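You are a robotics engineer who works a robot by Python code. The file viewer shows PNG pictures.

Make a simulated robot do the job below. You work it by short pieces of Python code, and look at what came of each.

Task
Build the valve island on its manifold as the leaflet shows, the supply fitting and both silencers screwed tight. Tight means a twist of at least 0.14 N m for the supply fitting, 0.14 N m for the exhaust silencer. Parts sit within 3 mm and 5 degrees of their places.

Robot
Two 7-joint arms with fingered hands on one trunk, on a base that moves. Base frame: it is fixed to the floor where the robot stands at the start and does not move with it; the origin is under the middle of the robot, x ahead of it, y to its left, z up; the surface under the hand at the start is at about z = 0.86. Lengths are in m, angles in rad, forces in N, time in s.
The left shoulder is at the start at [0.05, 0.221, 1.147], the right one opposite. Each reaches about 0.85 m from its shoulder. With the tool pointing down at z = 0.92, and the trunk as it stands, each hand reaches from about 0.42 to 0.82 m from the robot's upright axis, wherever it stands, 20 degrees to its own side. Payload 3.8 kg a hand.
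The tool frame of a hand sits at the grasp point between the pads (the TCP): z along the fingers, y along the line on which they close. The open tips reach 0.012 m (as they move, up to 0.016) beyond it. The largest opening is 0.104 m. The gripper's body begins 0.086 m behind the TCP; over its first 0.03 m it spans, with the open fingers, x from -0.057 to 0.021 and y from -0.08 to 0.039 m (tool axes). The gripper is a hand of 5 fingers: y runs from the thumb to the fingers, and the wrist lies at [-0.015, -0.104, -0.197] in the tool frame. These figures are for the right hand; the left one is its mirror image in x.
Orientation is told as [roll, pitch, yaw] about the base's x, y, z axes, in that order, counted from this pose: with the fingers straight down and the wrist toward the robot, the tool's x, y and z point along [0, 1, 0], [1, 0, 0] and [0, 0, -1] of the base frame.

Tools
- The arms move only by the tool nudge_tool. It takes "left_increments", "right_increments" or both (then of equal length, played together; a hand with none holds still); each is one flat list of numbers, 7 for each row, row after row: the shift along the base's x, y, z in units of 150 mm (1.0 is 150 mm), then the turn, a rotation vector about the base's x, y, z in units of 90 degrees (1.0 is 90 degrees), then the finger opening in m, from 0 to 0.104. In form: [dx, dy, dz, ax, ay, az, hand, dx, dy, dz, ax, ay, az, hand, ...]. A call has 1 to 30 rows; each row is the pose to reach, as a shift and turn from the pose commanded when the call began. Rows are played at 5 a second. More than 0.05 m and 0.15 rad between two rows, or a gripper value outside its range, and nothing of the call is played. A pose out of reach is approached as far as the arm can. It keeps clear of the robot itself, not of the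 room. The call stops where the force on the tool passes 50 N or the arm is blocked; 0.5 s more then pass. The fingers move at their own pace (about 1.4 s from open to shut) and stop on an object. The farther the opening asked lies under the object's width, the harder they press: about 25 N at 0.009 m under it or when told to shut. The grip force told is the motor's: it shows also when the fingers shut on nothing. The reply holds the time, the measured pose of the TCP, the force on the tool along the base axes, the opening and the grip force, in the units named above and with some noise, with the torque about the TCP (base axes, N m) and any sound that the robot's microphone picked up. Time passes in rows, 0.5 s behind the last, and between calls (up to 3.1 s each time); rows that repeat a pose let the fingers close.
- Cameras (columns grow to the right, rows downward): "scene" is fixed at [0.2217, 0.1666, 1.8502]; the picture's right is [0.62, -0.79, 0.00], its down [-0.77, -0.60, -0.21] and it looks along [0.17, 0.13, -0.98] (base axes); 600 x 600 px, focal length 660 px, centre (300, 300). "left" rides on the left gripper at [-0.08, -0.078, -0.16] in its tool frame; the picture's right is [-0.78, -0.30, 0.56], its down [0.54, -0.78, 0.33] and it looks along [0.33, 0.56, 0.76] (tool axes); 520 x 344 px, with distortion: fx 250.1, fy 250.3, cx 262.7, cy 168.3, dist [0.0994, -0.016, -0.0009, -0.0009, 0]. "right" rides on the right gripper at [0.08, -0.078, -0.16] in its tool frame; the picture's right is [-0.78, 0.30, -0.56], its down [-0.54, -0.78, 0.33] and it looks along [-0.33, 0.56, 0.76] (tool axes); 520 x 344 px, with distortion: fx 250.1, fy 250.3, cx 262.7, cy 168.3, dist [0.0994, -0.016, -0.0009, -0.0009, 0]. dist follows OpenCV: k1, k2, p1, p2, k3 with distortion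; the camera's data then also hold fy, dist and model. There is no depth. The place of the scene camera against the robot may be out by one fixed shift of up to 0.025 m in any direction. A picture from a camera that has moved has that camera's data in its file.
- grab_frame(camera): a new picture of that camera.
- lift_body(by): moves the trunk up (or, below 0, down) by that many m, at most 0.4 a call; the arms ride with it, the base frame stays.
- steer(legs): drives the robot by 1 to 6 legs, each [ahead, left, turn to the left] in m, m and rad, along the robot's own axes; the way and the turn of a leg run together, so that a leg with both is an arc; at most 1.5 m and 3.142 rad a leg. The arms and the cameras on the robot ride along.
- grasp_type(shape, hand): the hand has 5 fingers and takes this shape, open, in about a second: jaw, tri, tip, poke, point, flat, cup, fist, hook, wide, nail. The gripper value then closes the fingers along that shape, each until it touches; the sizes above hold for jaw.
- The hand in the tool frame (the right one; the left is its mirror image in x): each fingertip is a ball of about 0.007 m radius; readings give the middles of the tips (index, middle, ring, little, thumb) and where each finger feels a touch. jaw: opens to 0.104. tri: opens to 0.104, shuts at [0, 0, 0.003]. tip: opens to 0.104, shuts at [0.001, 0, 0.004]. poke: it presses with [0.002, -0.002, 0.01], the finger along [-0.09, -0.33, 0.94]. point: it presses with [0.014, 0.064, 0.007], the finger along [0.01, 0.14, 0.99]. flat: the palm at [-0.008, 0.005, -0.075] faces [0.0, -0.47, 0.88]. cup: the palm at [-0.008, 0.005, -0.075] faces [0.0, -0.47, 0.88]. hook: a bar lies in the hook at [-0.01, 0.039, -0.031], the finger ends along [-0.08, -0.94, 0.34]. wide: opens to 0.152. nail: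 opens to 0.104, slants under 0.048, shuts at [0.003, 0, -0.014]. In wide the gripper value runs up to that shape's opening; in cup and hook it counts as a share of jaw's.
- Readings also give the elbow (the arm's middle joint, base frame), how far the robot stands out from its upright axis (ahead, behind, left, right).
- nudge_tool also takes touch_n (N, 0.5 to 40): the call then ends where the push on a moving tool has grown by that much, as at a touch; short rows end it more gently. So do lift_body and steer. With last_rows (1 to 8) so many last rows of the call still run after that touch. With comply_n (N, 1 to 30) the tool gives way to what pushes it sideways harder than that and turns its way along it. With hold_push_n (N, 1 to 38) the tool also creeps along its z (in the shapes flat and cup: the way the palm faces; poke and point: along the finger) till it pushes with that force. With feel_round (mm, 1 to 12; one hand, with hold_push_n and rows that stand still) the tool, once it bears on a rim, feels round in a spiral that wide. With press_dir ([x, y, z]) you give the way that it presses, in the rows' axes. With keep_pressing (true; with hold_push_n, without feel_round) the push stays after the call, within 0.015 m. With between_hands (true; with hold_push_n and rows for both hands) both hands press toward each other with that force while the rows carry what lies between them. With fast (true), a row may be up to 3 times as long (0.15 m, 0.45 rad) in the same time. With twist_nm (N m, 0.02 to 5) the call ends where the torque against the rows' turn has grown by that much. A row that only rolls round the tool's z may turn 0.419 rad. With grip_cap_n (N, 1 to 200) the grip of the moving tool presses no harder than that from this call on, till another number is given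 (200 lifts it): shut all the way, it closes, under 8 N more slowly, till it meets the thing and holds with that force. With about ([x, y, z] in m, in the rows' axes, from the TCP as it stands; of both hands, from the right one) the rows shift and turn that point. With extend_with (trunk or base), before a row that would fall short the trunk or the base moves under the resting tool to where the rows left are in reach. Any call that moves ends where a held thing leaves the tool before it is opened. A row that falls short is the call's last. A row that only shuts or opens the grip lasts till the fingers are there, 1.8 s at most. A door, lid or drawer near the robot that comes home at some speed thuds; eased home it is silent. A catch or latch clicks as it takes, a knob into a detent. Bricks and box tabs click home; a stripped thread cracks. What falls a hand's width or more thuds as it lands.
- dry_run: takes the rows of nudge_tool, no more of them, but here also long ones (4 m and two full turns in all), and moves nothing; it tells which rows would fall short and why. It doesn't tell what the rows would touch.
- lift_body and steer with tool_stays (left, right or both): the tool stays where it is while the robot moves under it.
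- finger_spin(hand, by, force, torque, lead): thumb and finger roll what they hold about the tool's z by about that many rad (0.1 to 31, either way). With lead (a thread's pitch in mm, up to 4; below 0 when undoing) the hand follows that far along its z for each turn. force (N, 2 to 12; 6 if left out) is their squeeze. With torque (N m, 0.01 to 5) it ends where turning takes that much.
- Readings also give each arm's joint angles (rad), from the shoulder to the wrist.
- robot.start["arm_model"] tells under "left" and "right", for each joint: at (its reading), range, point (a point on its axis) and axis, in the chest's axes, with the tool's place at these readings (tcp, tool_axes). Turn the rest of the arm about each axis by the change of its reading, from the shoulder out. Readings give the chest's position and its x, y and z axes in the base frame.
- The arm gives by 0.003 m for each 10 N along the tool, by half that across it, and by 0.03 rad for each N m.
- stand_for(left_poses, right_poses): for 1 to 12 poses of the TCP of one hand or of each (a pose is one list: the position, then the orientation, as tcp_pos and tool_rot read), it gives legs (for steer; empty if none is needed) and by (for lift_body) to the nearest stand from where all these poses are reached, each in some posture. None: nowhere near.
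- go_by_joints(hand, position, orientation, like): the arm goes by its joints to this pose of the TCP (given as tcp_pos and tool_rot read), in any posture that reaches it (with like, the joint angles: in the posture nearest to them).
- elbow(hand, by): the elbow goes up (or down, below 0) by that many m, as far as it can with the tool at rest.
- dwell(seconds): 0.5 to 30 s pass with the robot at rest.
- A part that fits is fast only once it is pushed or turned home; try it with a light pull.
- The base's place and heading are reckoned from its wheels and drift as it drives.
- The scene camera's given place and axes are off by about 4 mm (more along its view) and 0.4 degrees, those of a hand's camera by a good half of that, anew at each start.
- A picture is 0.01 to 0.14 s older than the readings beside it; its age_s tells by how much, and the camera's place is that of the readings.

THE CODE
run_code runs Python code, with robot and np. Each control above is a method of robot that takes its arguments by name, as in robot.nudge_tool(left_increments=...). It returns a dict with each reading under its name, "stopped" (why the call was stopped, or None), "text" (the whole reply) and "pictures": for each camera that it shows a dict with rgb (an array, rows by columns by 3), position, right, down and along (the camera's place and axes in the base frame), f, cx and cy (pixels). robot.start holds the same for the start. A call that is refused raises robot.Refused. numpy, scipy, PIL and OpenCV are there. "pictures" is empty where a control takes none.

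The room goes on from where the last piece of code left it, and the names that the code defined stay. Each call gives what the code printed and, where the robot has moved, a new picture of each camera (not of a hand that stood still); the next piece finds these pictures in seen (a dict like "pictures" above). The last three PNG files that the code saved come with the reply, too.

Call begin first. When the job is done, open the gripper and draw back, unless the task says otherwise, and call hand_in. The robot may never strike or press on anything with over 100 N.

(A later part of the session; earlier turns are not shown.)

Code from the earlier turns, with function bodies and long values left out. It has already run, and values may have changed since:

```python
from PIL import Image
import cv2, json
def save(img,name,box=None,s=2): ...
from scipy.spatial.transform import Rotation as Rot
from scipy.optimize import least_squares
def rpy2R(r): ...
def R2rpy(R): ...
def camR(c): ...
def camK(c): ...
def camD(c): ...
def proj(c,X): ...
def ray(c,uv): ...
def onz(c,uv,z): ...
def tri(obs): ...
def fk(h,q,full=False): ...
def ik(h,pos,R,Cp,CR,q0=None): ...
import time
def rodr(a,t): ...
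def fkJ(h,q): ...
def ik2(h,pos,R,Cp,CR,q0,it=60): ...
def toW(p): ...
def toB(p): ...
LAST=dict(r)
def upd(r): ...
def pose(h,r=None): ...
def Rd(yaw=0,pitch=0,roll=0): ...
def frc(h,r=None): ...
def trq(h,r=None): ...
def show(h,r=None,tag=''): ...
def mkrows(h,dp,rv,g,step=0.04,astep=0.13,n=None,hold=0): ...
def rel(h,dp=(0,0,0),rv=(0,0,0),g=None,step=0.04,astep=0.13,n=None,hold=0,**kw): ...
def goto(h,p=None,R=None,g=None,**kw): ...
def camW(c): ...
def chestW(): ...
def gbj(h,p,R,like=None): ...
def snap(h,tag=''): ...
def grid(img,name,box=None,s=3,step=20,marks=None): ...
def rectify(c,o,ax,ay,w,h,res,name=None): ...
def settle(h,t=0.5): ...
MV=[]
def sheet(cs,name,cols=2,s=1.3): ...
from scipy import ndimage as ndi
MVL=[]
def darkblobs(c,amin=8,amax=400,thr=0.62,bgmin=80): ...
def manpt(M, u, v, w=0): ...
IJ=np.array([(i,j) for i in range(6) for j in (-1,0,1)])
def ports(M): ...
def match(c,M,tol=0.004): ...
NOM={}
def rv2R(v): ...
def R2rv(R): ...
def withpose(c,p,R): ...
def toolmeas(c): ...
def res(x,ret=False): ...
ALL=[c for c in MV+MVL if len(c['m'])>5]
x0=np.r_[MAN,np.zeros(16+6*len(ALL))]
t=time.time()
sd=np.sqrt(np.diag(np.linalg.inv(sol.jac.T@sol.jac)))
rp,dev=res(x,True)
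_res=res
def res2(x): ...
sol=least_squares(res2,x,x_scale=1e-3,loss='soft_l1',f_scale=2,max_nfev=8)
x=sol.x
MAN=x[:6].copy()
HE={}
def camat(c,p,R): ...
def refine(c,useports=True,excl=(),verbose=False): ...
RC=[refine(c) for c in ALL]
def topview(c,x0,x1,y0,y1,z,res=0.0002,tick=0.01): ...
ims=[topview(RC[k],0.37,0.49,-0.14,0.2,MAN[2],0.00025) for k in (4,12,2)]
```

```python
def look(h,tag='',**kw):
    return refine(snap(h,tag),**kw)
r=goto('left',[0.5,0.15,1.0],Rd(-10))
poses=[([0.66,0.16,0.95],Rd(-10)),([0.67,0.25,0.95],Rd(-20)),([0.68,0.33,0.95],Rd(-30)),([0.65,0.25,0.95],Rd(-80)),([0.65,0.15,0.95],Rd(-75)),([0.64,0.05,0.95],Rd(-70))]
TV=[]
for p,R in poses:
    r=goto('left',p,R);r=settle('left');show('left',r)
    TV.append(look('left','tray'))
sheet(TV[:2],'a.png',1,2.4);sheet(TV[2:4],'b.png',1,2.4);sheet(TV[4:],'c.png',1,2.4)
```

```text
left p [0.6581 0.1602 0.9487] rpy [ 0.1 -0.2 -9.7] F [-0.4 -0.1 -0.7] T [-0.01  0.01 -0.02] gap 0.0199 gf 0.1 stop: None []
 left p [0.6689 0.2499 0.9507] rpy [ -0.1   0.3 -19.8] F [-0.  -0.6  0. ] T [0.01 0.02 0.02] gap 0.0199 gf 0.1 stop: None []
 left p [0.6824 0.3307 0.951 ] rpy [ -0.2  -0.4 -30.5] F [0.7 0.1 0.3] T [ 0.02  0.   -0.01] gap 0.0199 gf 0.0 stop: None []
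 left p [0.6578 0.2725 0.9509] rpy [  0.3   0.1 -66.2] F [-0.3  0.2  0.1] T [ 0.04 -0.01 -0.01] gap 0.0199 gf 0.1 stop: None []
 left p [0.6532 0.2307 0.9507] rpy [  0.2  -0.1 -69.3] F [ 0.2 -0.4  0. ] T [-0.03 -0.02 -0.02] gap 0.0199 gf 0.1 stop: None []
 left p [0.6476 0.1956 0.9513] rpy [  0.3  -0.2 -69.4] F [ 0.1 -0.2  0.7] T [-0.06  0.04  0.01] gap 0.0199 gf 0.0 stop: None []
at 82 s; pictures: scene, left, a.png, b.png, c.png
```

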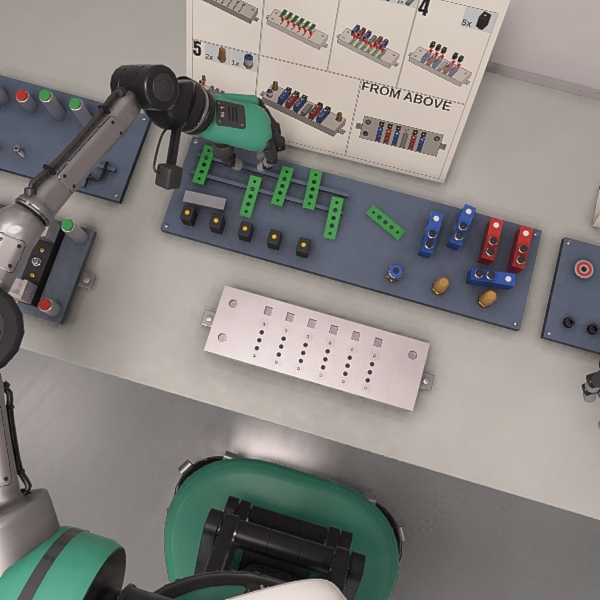

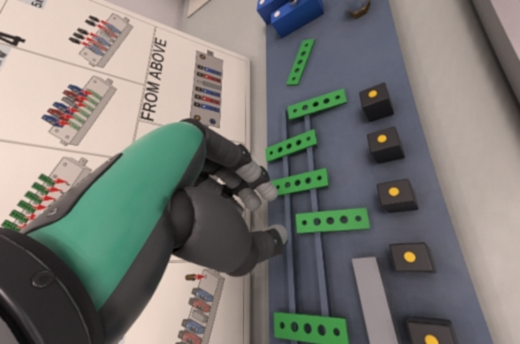

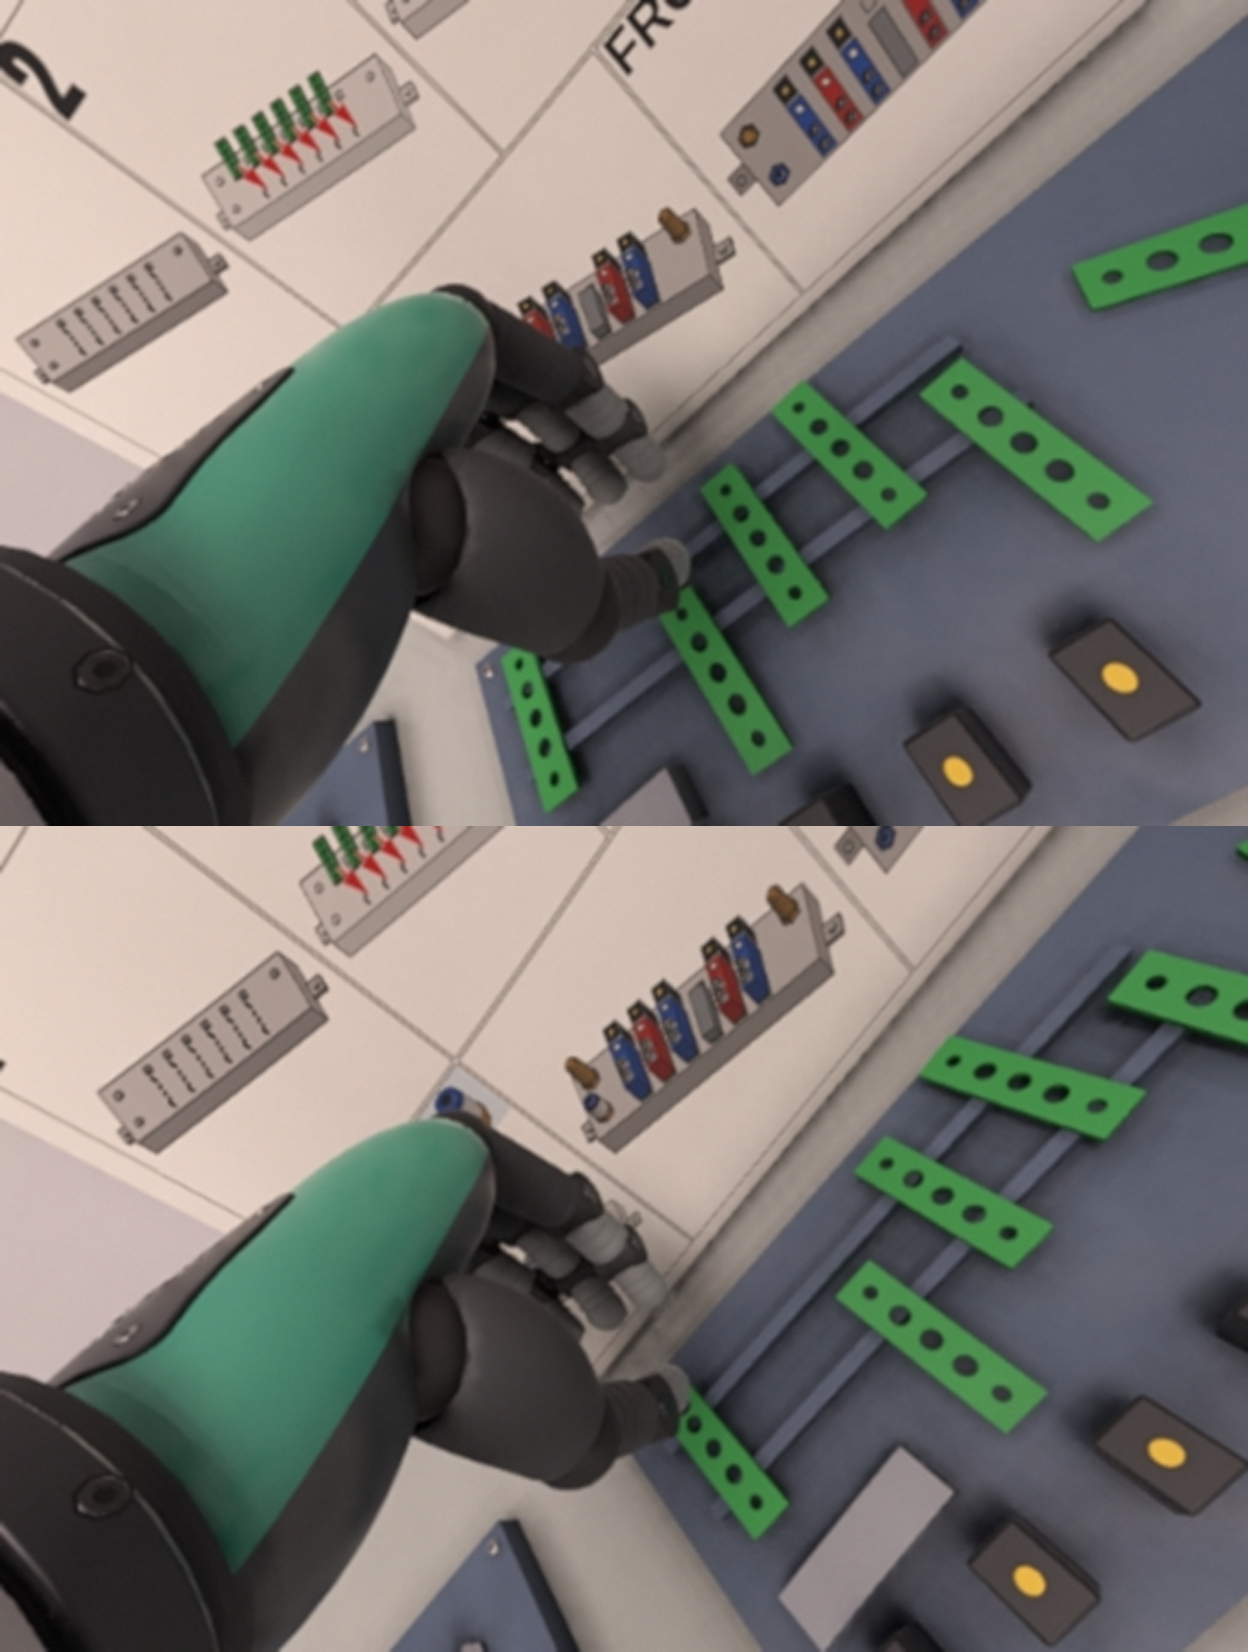

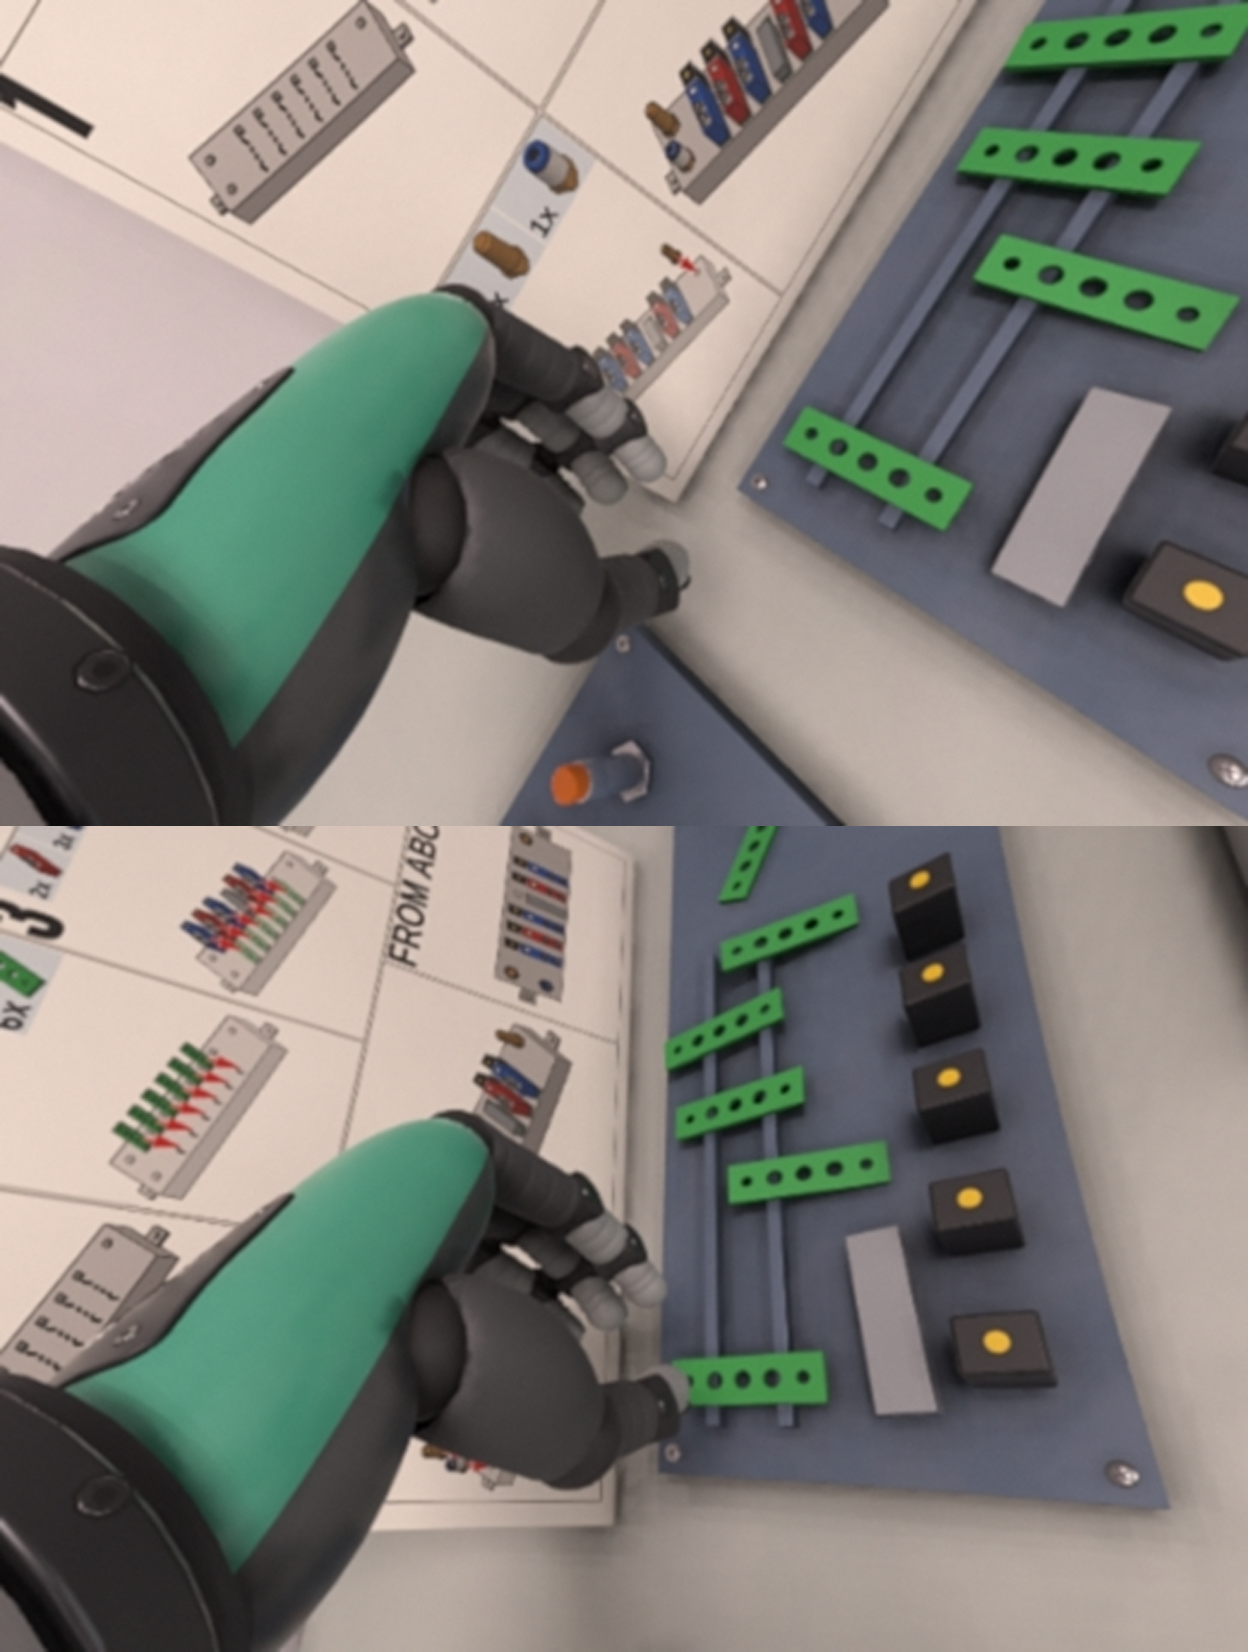

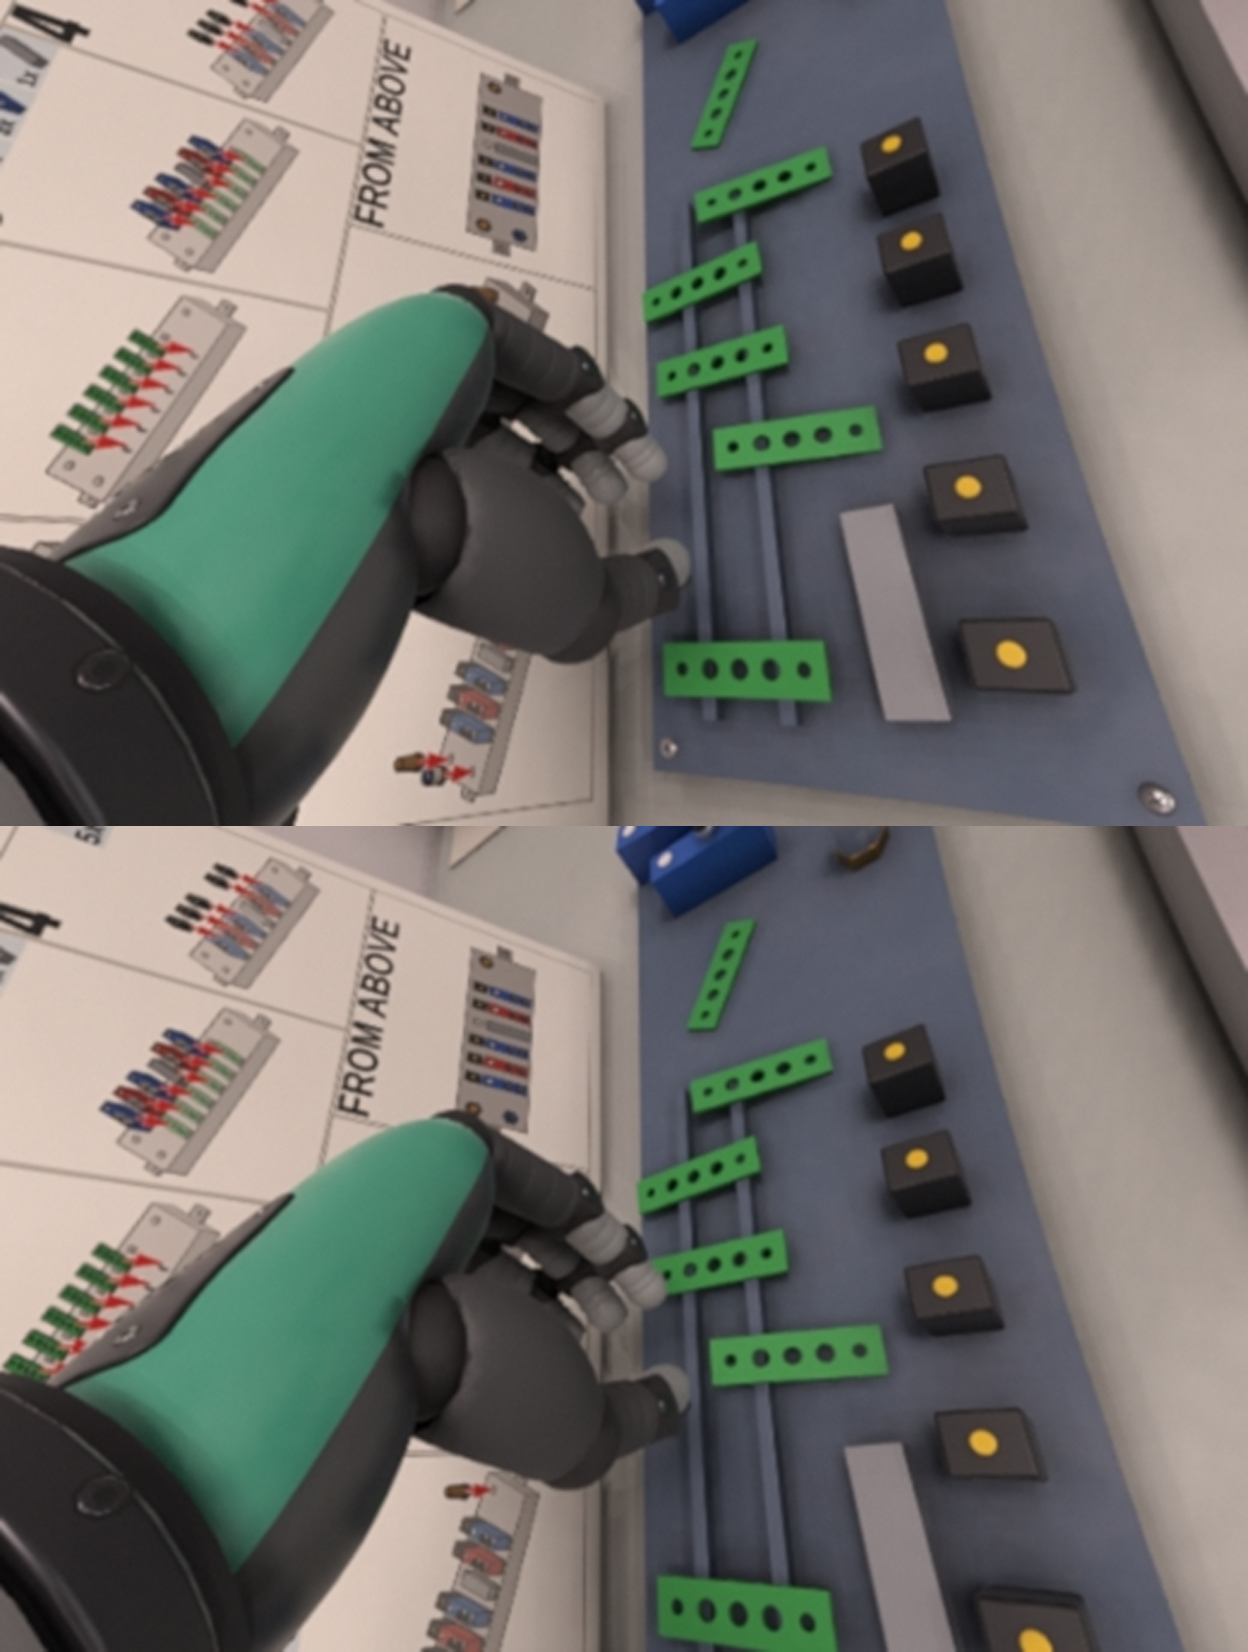

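```python
print(r['text'])
def greenness(c):
    im=c['rgb'].astype(np.float32);return im[...,1]-(im[...,0]+im[...,2])/2
def gholes(c,thr=28):
    im=c['rgb'].astype(np.float32);g=greenness(c)
    m=(g>thr)&(im[...,1]-im[...,2]>0.8*(im[...,1]-im[...,0]))
    lab,n=ndi.label(m);out=[]
    for i in range(1,n+1):
        mm=lab==i
        if mm.sum()<80: continue
        fl=ndi.binary_fill_holes(mm);hl,k=ndi.label(fl&~mm);g0=np.percentile(im[...,1][mm],60);gg=np.percentile(g[mm],60)
        hs=[]
        for j in range(1,k+1):
            md=ndi.binary_dilation(hl==j,iterations=2)&ndi.binary_erosion(fl)
            w=np.clip(0.8-g/gg,0,0.5)*md
            yy,xx=np.nonzero(md);ww=w[yy,xx]
            if ww.sum()>0.5: hs.append([(xx*ww).sum()/ww.sum(),(yy*ww).sum()/ww.sum(),(hl==j).sum()])
        out.append((fl,np.array(hs).reshape(-1,3)))
    return out
for c in TV:
    print('view')
    for fl,hs in gholes(c):
        if len(hs): 
            X=onz(c,hs[:,:2],0.879);o=np.argsort(X[:,0]);print(np.round(X[o,:2]*1000,1).tolist())
```

```text
time_s: 81.6
left_tcp_pos: [0.484, 0.4824, 0.9513]
left_tool_rot: [0.006, -0.003, -0.83]
left_wrist_force: [0.2, -0.1, 0.7]
left_mean force: [-0.17, 0.14, -0.13]
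left_wrist_torque: [-0.07, 0.01, 0.01]
left_finger_gap: 0.0199
left_gripper_force: 0.0
left_shape: jaw
left_fingertips: [[-0.0055, 0.0181, 0.0032], [0.0108, 0.0167, 0.0045], [0.0273, 0.0169, -0.0001], [0.0435, 0.0195, -0.0122], [0.0, -0.0178, 0.0028]]
left_joint angles: [-1.145, 2.569, 0.998, 0.944, 2.608, -1.049, -1.164]
left_elbow: [0.1042, 0.5042, 1.1968]
right_tcp_pos: [0.4561, -0.0625, 1.0784]
right_tool_rot: [-0.003, 0.005, 0.905]
right_wrist_force: [-0.3, 0.3, -0.4]
right_mean force: [0.29, -0.23, -0.19]
right_wrist_torque: [-0.03, 0.02, 0.0]
right_finger_gap: 0.0193
right_gripper_force: 0.0
right_shape: jaw
right_fingertips: [[0.0058, 0.0167, 0.004], [-0.0112, 0.0168, 0.0036], [-0.0273, 0.0183, -0.0005], [-0.0426, 0.02, -0.0119], [-0.0009, -0.0177, 0.0028]]
right_joint angles: [1.97, 1.583, -1.384, 2.152, 1.763, -1.299, 0.087]
right_elbow: [0.2148, -0.3911, 1.1527]
trunk travel left (down, up): [-0.221, 0.236]
robot x, y, heading: [-0.0444, 0.0599, 0.381]
stands out: [0.717, 0.373, 0.431, 0.579]
chest position: [-0.0345, 0.0627, 1.1469]
chest axes: [[0.9186, 0.3669, -0.1471], [-0.3709, 0.9287, -0.0001], [0.1366, 0.0546, 0.9891]]
view
[[641.3, -15.3], [646.5, -4.7], [651.7, 6.0]]
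[[601.6, 59.7], [613.8, 60.0], [626.2, 60.4], [638.8, 60.7], [651.7, 61.1]]
[[638.0, 102.3], [650.3, 103.1], [662.5, 103.9], [674.7, 104.7], [686.9, 105.5]]
[[630.4, 151.0], [642.4, 150.9], [654.8, 150.9], [667.2, 150.9], [679.4, 150.7]]
[[600.0, 191.5], [612.3, 192.4], [624.6, 193.3], [637.4, 194.2]]
[[643.0, 279.8], [655.3, 279.8], [667.8, 279.6]]
view
[[638.6, 58.5], [651.7, 57.6]]
[[637.8, 100.5], [650.1, 101.4], [662.4, 102.2], [674.7, 103.0], [687.1, 103.8]]
[[630.0, 149.3], [642.2, 149.3], [654.6, 149.3], [667.0, 149.2], [679.2, 149.2]]
[[599.7, 193.1], [611.9, 192.9], [624.4, 192.8], [637.1, 192.7], [650.0, 192.5]]
[[630.5, 278.6], [642.8, 278.6], [655.1, 278.5], [667.7, 278.5]]
view
[[638.2, 97.9], [650.3, 98.6], [662.6, 99.5], [674.7, 100.2]]
[[630.4, 146.3], [642.4, 146.4], [654.9, 146.4], [667.2, 146.4]]
[[600.3, 193.1], [612.4, 191.9], [624.7, 190.8], [637.5, 189.6], [650.1, 188.4]]
[[630.9, 275.3], [643.1, 275.2], [655.4, 275.2], [667.7, 275.2], [679.9, 275.1]]
view
[[614.3, 58.5], [614.9, 58.8], [627.3, 56.9], [640.2, 55.0]]
[[643.6, 145.9], [655.9, 146.0], [668.4, 146.2]]
[[600.6, 193.1], [612.9, 191.9], [625.5, 190.7], [638.4, 189.4]]
[[631.8, 275.3], [644.0, 275.3], [656.4, 275.4], [668.8, 275.3]]
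view
[[614.4, 59.5], [626.7, 58.1], [639.7, 56.7]]
[[650.7, 99.1], [651.4, 99.7], [663.6, 100.3]]
[[643.1, 147.1], [655.5, 147.1], [667.9, 147.2]]
[[600.3, 192.9], [612.7, 192.2], [625.2, 191.4], [638.1, 190.4], [651.1, 189.5]]
[[631.5, 276.0], [643.7, 276.0], [656.1, 275.9], [668.4, 275.8], [680.7, 275.7]]
view
[[635.5, -25.0], [640.6, -14.4], [645.5, -3.7]]
[[613.1, 58.9], [625.7, 57.5], [638.6, 56.5]]
[[650.1, 99.5], [662.5, 100.2], [674.4, 100.9]]
[[642.2, 147.5], [654.6, 147.4], [666.9, 147.3]]
[[599.1, 192.4], [611.4, 192.0], [624.1, 191.4], [637.0, 190.9], [650.2, 190.3]]
[[630.6, 276.7], [642.7, 276.7], [655.1, 276.6], [667.5, 276.6], [679.7, 276.5]]
at 82 s; pictures: none, as the robot has not moved
```

```python
HU=np.array([-0.024,-0.012,0,0.012,0.024])
def gR(g): return Rot.from_euler('ZYX',[g[3],g[4],g[5]]).as_matrix()
def gpts(g,u=HU): return g[:3]+np.outer(u,gR(g)[:,0])
G0=[[0.6555,0.275,0.883,0,0,0],[0.625,0.192,0.879,0,-0.18,0],[0.655,0.147,0.883,0,0,0],[0.6625,0.100,0.883,0.06,0,0],[0.627,0.059,0.879,0,-0.18,0],[0.643,-0.014,0.874,1.12,0,0]]
G0=np.array(G0)
def fitgaskets(views,G0,it=3):
    G=G0.copy();nv=len(views);dv=np.zeros((nv,6))
    det=[np.vstack([hs for fl,hs in gholes(c)]+[np.zeros((0,3))]) for c in views]
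    for tol in (4,2.5,1.5)[:it]:
        obs=[]
        for k,c in enumerate(views):
            cc=camat(c,c['tp']+dv[k,:3],rv2R(dv[k,3:])@c['tR'])
            if len(det[k])==0: continue
            for i,g in enumerate(G):
                uv=proj(cc,gpts(g))
                for j in range(5):
                    d=np.linalg.norm(det[k][:,:2]-uv[j],axis=1)
                    if d.min()<tol: obs.append((k,i,j,*det[k][d.argmin(),:2]))
        obs=np.array(obs);K=obs[:,0].astype(int);I=obs[:,1].astype(int);J=obs[:,2].astype(int)
        def f(x):
            GG=x[:G.size].reshape(-1,6);d=x[G.size:].reshape(-1,6);Pp=np.array([gpts(g) for g in GG]);out=[]
            for k,c in enumerate(views):
                s=K==k
                if s.any(): out.append((proj(camat(c,c['tp']+d[k,:3],rv2R(d[k,3:])@c['tR']),Pp[I[s],J[s]])-obs[s,3:]).ravel()/0.2)
            out+= [d[:,:3].ravel()/0.0005,d[:,3:].ravel()/0.002,GG[:,5]/0.01,(GG-G0).ravel()/0.1]
            return np.concatenate(out)
        s=least_squares(f,np.r_[G.ravel(),dv.ravel()],x_scale=1e-3,loss='soft_l1',max_nfev=15)
        G=s.x[:G.size].reshape(-1,6);dv=s.x[G.size:].reshape(-1,6)
    print('n',np.bincount(I),'rms',np.std(s.fun[:2*len(obs)])*0.2)
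    return G,[camat(c,c['tp']+dv[k,:3],rv2R(dv[k,3:])@c['tR']) for k,c in enumerate(views)]
GK,TV2=fitgaskets(TV+RC[:3]+RC[6:9],G0)
print(np.c_[GK[:,:3]*1000,np.degrees(GK[:,3:])].round(1))
r=goto('left',[0.5,0.3,1.08],Rd(-40))
Cp,CR=chestW()
q2,e,mg=ik2('left',np.array([0.5,0.25,1.08]),Rd(-45),Cp,CR,[1.5,0.8,-1.2,1.7,1.7,-1.3,-0.3]);print(q2,e,mg)
q1=np.array(LAST['left_joint angles']);print(q1)
for s in np.linspace(0,1,9):
    p,R,J,pts=fkJ('left',q1+(q2-q1)*s);print(CR@p+Cp,CR@pts[3]+Cp)
```

```text
n [26 32 32 31 24  9] rms 0.09395732245719308
[[653.4 275.7 884.7  -0.3  -0.    0. ]
 [624.  192.1 882.4  -0.2 -10.6   0. ]
 [653.  149.8 884.6  -0.1   0.    0. ]
 [660.6 103.9 884.5   3.8  -0.   -0. ]
 [625.5  60.9 882.8   3.4 -11.3  -0. ]
 [642.7 -16.7 876.5  64.5  -0.3  -0. ]]
[ 1.6793  1.2274 -1.1317  1.8291  1.7688 -1.3253 -0.1588] 3.8163916471489756e-17 0.6817926979762361
[-0.297  1.922  0.644  1.799  2.103 -1.042 -0.309]
[0.4995 0.2993 1.0795] [0.1213 0.4878 1.2371]
[0.488  0.3443 1.0834] [0.0933 0.4985 1.2224]
[0.4775 0.371  1.0793] [0.0757 0.5062 1.2002]
[0.4723 0.3787 1.0706] [0.0704 0.5107 1.1748]
[0.4735 0.3691 1.0621] [0.0774 0.5118 1.1511]
[0.4796 0.3459 1.0578] [0.0949 0.5097 1.1339]
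[0.4877 0.3142 1.0596] [0.1198 0.5044 1.1267]
[0.495  0.2802 1.0674] [0.1476 0.4962 1.1316]
[0.5  0.25 1.08] [0.1736 0.4856 1.1493]
at 83 s; pictures: scene, left
```

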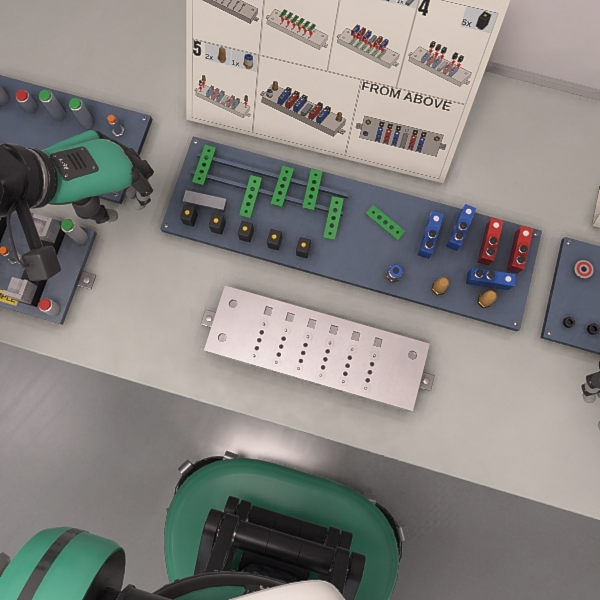

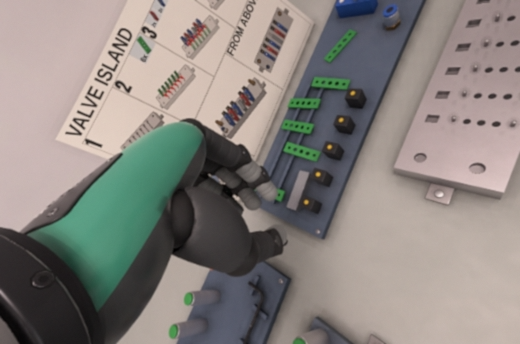

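```python
r=gbj('left',[0.5,0.25,1.08],Rd(-45),q2);print(LAST['left_joint angles']);show('left',r)
ims=[]
for sh in ('tri','tip','nail'):
    r=upd(robot.grasp_type(shape=sh,hand='left'));print(sh,r['left_finger_gap'],r['left_fingertips'])
    for g in (0.07,0.06,0.045,0.03,0.017,0.0):
        r=rel('left',g=g,n=1,hold=2);print('  ',g,r['left_finger_gap'],r['left_fingertips'])
        if g in(0.06,0.017): ims.append(snap('left')['rgb'][80:344,100:400])
sheet(ims,'a.png',2,2)
```

```text
[1.588, 1.22, -1.04, 1.833, 1.744, -1.34, -0.157]
 left p [0.5005 0.25   1.0803] rpy [ -0.1  -0.2 -44.9] F [-1.1 -0.4 -0.5] T [ 0.04 -0.01  0.02] gap 0.0199 gf 0.2 stop: None []
tri 0.0959 [[-0.0096, 0.0582, 0.0033], [0.0085, 0.058, 0.0043], [0.0248, -0.0071, -0.052], [0.036, -0.0101, -0.0555], [0.0005, -0.0584, 0.0013]]
   0.07 0.0707 [[-0.0085, 0.0411, 0.0047], [0.0096, 0.0423, 0.0038], [0.0237, -0.007, -0.0559], [0.0354, -0.0094, -0.0608], [-0.0001, -0.0433, 0.0026]]
   0.06 0.0596 [[-0.0088, 0.0368, 0.0039], [0.009, 0.0369, 0.0036], [0.0237, -0.007, -0.0559], [0.0372, -0.0074, -0.0622], [-0.0004, -0.0379, 0.0033]]
   0.045 0.0442 [[-0.0084, 0.0287, 0.0035], [0.0091, 0.0288, 0.0035], [0.0237, -0.007, -0.0559], [0.0372, -0.0074, -0.0622], [-0.0006, -0.0307, 0.0031]]
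   0.03 0.031 [[-0.0093, 0.0221, 0.0035], [0.0096, 0.0222, 0.0042], [0.025, -0.0074, -0.0557], [0.0365, -0.0076, -0.0623], [0.0003, -0.023, 0.0031]]
   0.017 0.0183 [[-0.0079, 0.0142, 0.004], [0.0096, 0.0152, 0.0045], [0.0249, -0.0069, -0.055], [0.0363, -0.0073, -0.0612], [0.0003, -0.0157, 0.0025]]
   0.0 0.0 [[-0.0104, 0.0022, 0.0034], [0.0083, -0.0005, 0.0022], [0.0252, -0.0064, -0.06], [0.0363, -0.0069, -0.0661], [-0.0015, -0.0023, 0.0012]]
tip 0.0943 [[-0.0022, 0.0505, 0.0051], [0.0091, -0.0049, -0.0465], [0.0249, -0.007, -0.0579], [0.036, -0.0093, -0.064], [-0.0004, -0.0553, 0.0031]]
   0.07 0.0698 [[-0.0001, 0.0414, 0.0043], [0.009, -0.004, -0.047], [0.025, -0.0072, -0.0546], [0.0373, -0.008, -0.0613], [0.0003, -0.0427, 0.0034]]
   0.06 0.0591 [[-0.0003, 0.0361, 0.0042], [0.009, -0.004, -0.047], [0.025, -0.0072, -0.0546], [0.0359, -0.0082, -0.0617], [0.0004, -0.0377, 0.0029]]
   0.045 0.0422 [[0.0001, 0.0286, 0.0041], [0.009, -0.004, -0.047], [0.025, -0.0072, -0.0546], [0.0359, -0.0082, -0.0617], [0.0001, -0.0293, 0.0034]]
   0.03 0.0274 [[-0.0004, 0.0219, 0.0044], [0.0078, -0.0036, -0.0474], [0.025, -0.0072, -0.0546], [0.0359, -0.0082, -0.0617], [-0.0004, -0.0223, 0.0033]]
   0.017 0.0181 [[-0.0007, 0.0132, 0.0033], [0.0085, -0.0039, -0.0466], [0.0241, -0.0069, -0.0561], [0.0359, -0.0082, -0.0617], [0.0006, -0.0151, 0.0016]]
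   0.0 0.0 [[-0.002, 0.0012, 0.0037], [0.0087, -0.0034, -0.0523], [0.0241, -0.0079, -0.0593], [0.0371, -0.008, -0.0652], [0.0039, -0.0045, 0.002]]
nail 0.096 [[0.0003, 0.0509, 0.0054], [0.0084, -0.0039, -0.0482], [0.0246, -0.0078, -0.0574], [0.0374, -0.0085, -0.0631], [-0.0001, -0.0549, 0.0028]]
   0.07 0.0704 [[0.0005, 0.0404, 0.0034], [0.0091, -0.0039, -0.0467], [0.0245, -0.0072, -0.0547], [0.0365, -0.0078, -0.0622], [0.0, -0.0429, 0.0022]]
   0.06 0.0602 [[0.0001, 0.0366, -0.0046], [0.0091, -0.0039, -0.0467], [0.0245, -0.0072, -0.0547], [0.0365, -0.0078, -0.0622], [0.0003, -0.0381, -0.0054]]
   0.045 0.045 [[-0.0016, 0.0293, -0.0141], [0.0091, -0.0039, -0.0467], [0.0245, -0.0072, -0.0547], [0.0364, -0.0085, -0.0621], [-0.0014, -0.0305, -0.0148]]
   0.03 0.03 [[-0.0016, 0.0219, -0.0145], [0.0091, -0.0039, -0.0467], [0.0245, -0.0072, -0.0547], [0.0362, -0.0082, -0.0613], [-0.0027, -0.0223, -0.0153]]
   0.017 0.0156 [[-0.0028, 0.0157, -0.0128], [0.0091, -0.0039, -0.0467], [0.0245, -0.0072, -0.0547], [0.0365, -0.0083, -0.0612], [-0.0022, -0.0157, -0.0156]]
   0.0 0.0003 [[-0.0045, 0.0026, -0.0129], [0.0095, -0.0046, -0.0524], [0.0257, -0.0066, -0.0591], [0.0359, -0.0083, -0.0654], [-0.0036, -0.0065, -0.0156]]
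at 115 s; pictures: scene, left, a.png
```

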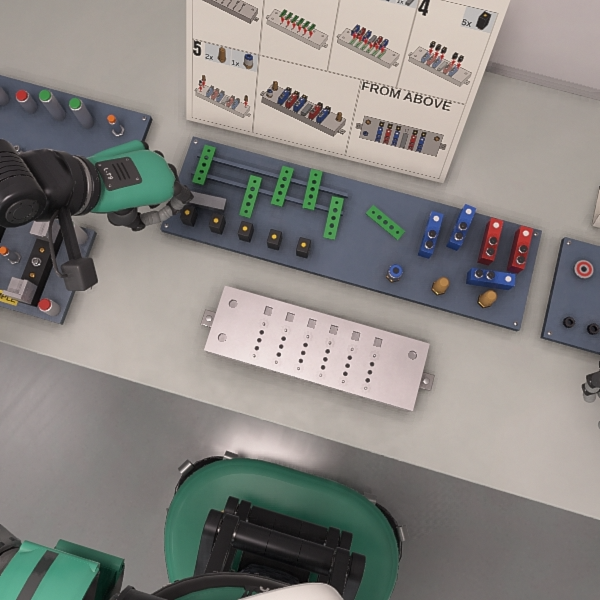

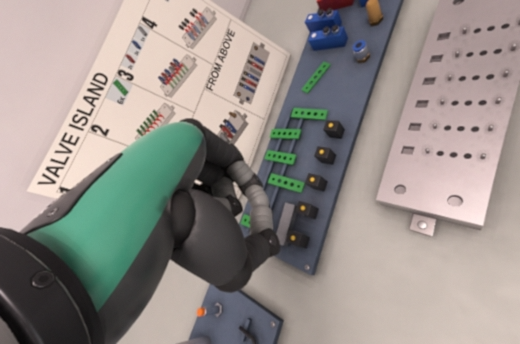

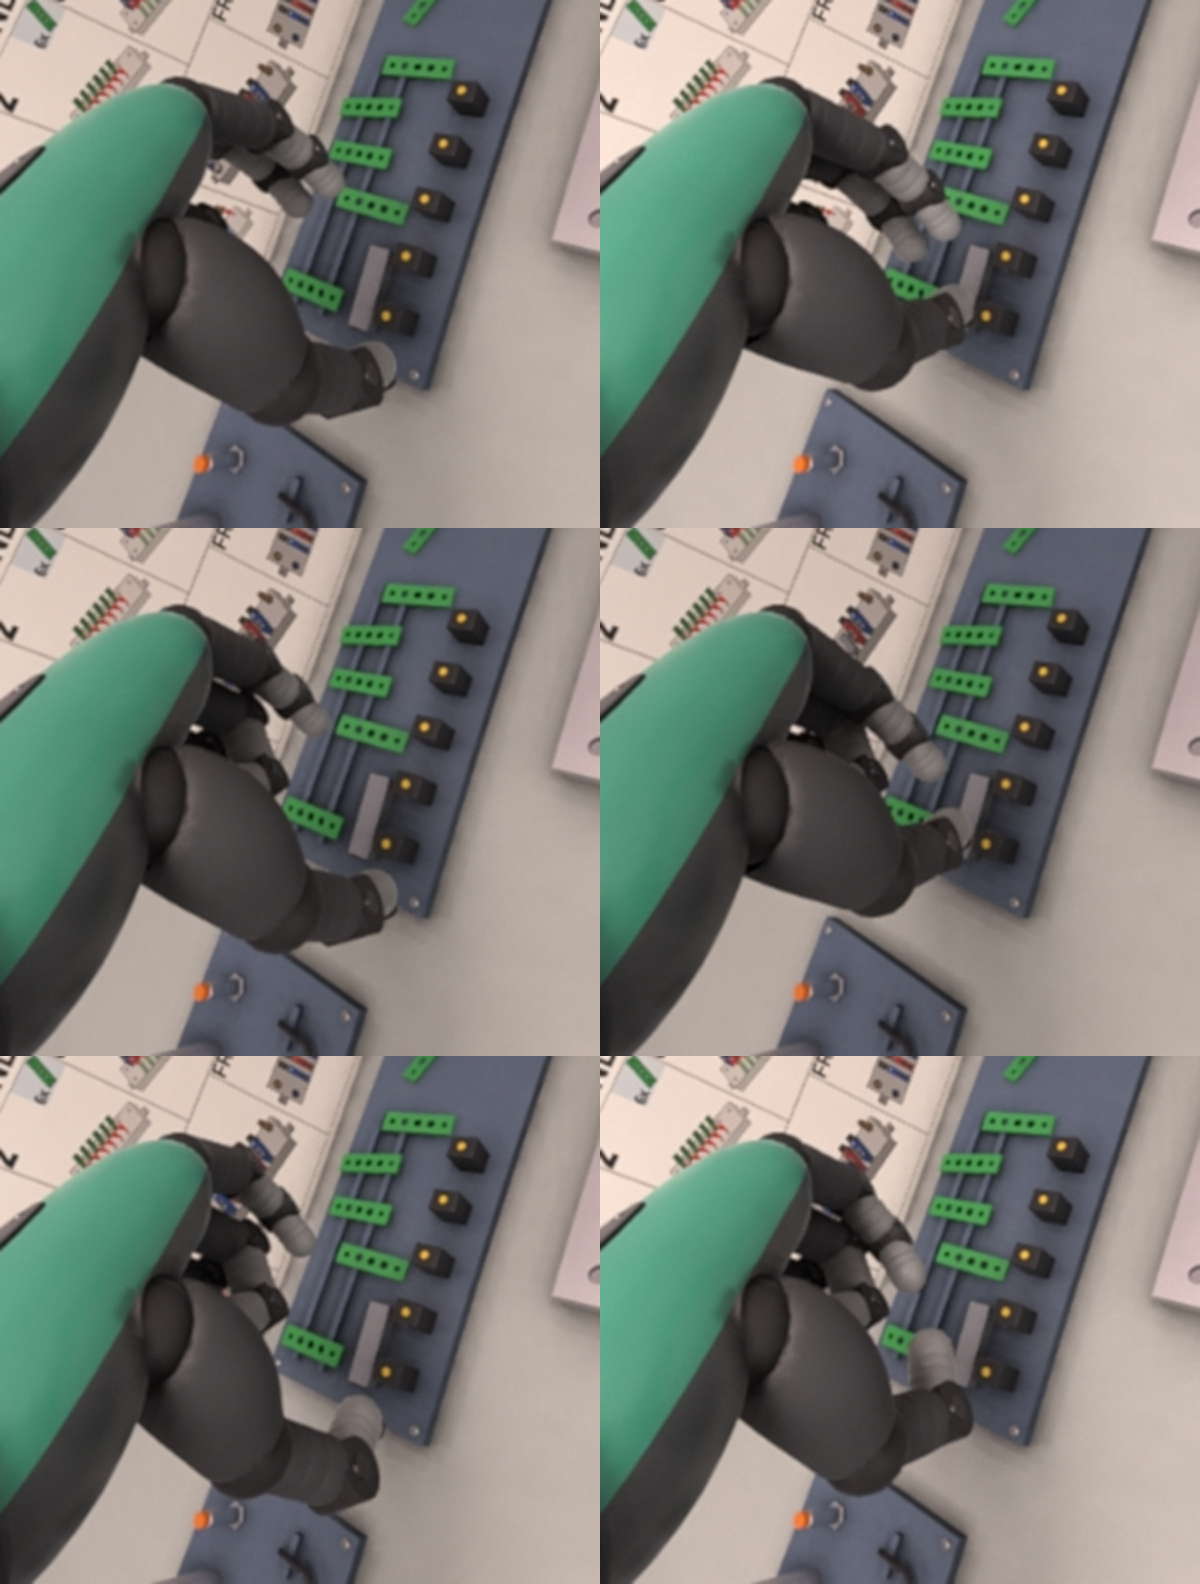

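```python
r=goto('left',[0.45,0.33,1.08],Rd(-45),g=0.03)
def goto(h,p=None,R=None,g=None,**kw):
    p0,R0_=pose(h)
    dp=np.zeros(3) if p is None else np.asarray(p,float)-p0
    rv=np.zeros(3) if R is None else Rot.from_matrix(R@R0_.T).as_rotvec()
    r=rel(h,dp,rv,g,**kw)
    if r['stopped']: print('STOP',r['stopped'])
    elif p is not None and np.linalg.norm(pose(h)[0]-p)>0.008: raise RuntimeError('fell short '+str(pose(h)[0])+r['text'])
    return r
r=goto('right',[0.5,-0.2,1.03],Rd(20))
poses=[([0.62,-0.10,0.97],Rd(10)),([0.68,-0.2,0.98],Rd(10)),([0.68,-0.27,0.98],Rd(25)),([0.64,-0.2,0.97],Rd(60)),([0.6,-0.12,0.97],Rd(60)),([0.6,-0.16,0.99],Rd(20,-30))]
VV=[]
for p,R in poses:
    r=goto('right',p,R);r=settle('right');show('right',r);print(LAST['right_joint angles'])
    VV.append(look('right','tray'))
sheet(VV[:2],'a.png',1,2.4);sheet(VV[2:4],'b.png',1,2.4);sheet(VV[4:],'c.png',1,2.4)
```

```text
right p [ 0.6223 -0.0973  0.9705] rpy [ 0.1 -0.1 10.1] F [ 0.1  0.3 -0.2] T [ 0.01 -0.01 -0.01] gap 0.0193 gf 0.1 stop: None []
[1.817, 0.642, -1.637, 1.567, 1.178, -1.105, 0.86]
 right p [ 0.6773 -0.2014  0.9792] rpy [-0.5 -0.1 10.1] F [-0.3  0.1 -0.4] T [-0.01  0.02 -0.01] gap 0.0193 gf 0.2 stop: None []
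[1.789, 0.712, -1.593, 1.306, 1.323, -1.028, 0.492]
 right p [ 0.6809 -0.2689  0.9794] rpy [ 0.2  0.1 25. ] F [0.  0.6 0.7] T [-0.04 -0.04 -0.01] gap 0.0193 gf 0.0 stop: None []
[1.716, 0.787, -1.468, 1.134, 1.593, -1.025, -0.105]
 right p [ 0.6392 -0.2033  0.9716] rpy [-0.3  0.1 59.9] F [-0.5 -0.1 -0.2] T [-0.02 -0.01 -0.02] gap 0.0193 gf 0.1 stop: None []
[1.667, 0.73, -1.388, 1.131, 1.874, -1.18, -0.714]
 right p [ 0.6008 -0.1177  0.9676] rpy [ 0.5  0.2 59.9] F [0.5 0.8 0.2] T [ 0.    0.   -0.01] gap 0.0193 gf 0.0 stop: None []
[1.662, 0.719, -1.421, 1.386, 1.773, -1.084, -0.436]
 right p [ 0.5993 -0.1612  0.9918] rpy [ -0.3 -30.3  20.3] F [-0.3  0.6  0.3] T [-0.02 -0.01 -0.01] gap 0.0193 gf 0.1 stop: None []
[1.459, 1.129, -1.382, 2.025, 0.581, -0.66, 0.976]
at 129 s; pictures: scene, right, left, a.png, b.png, c.png
```

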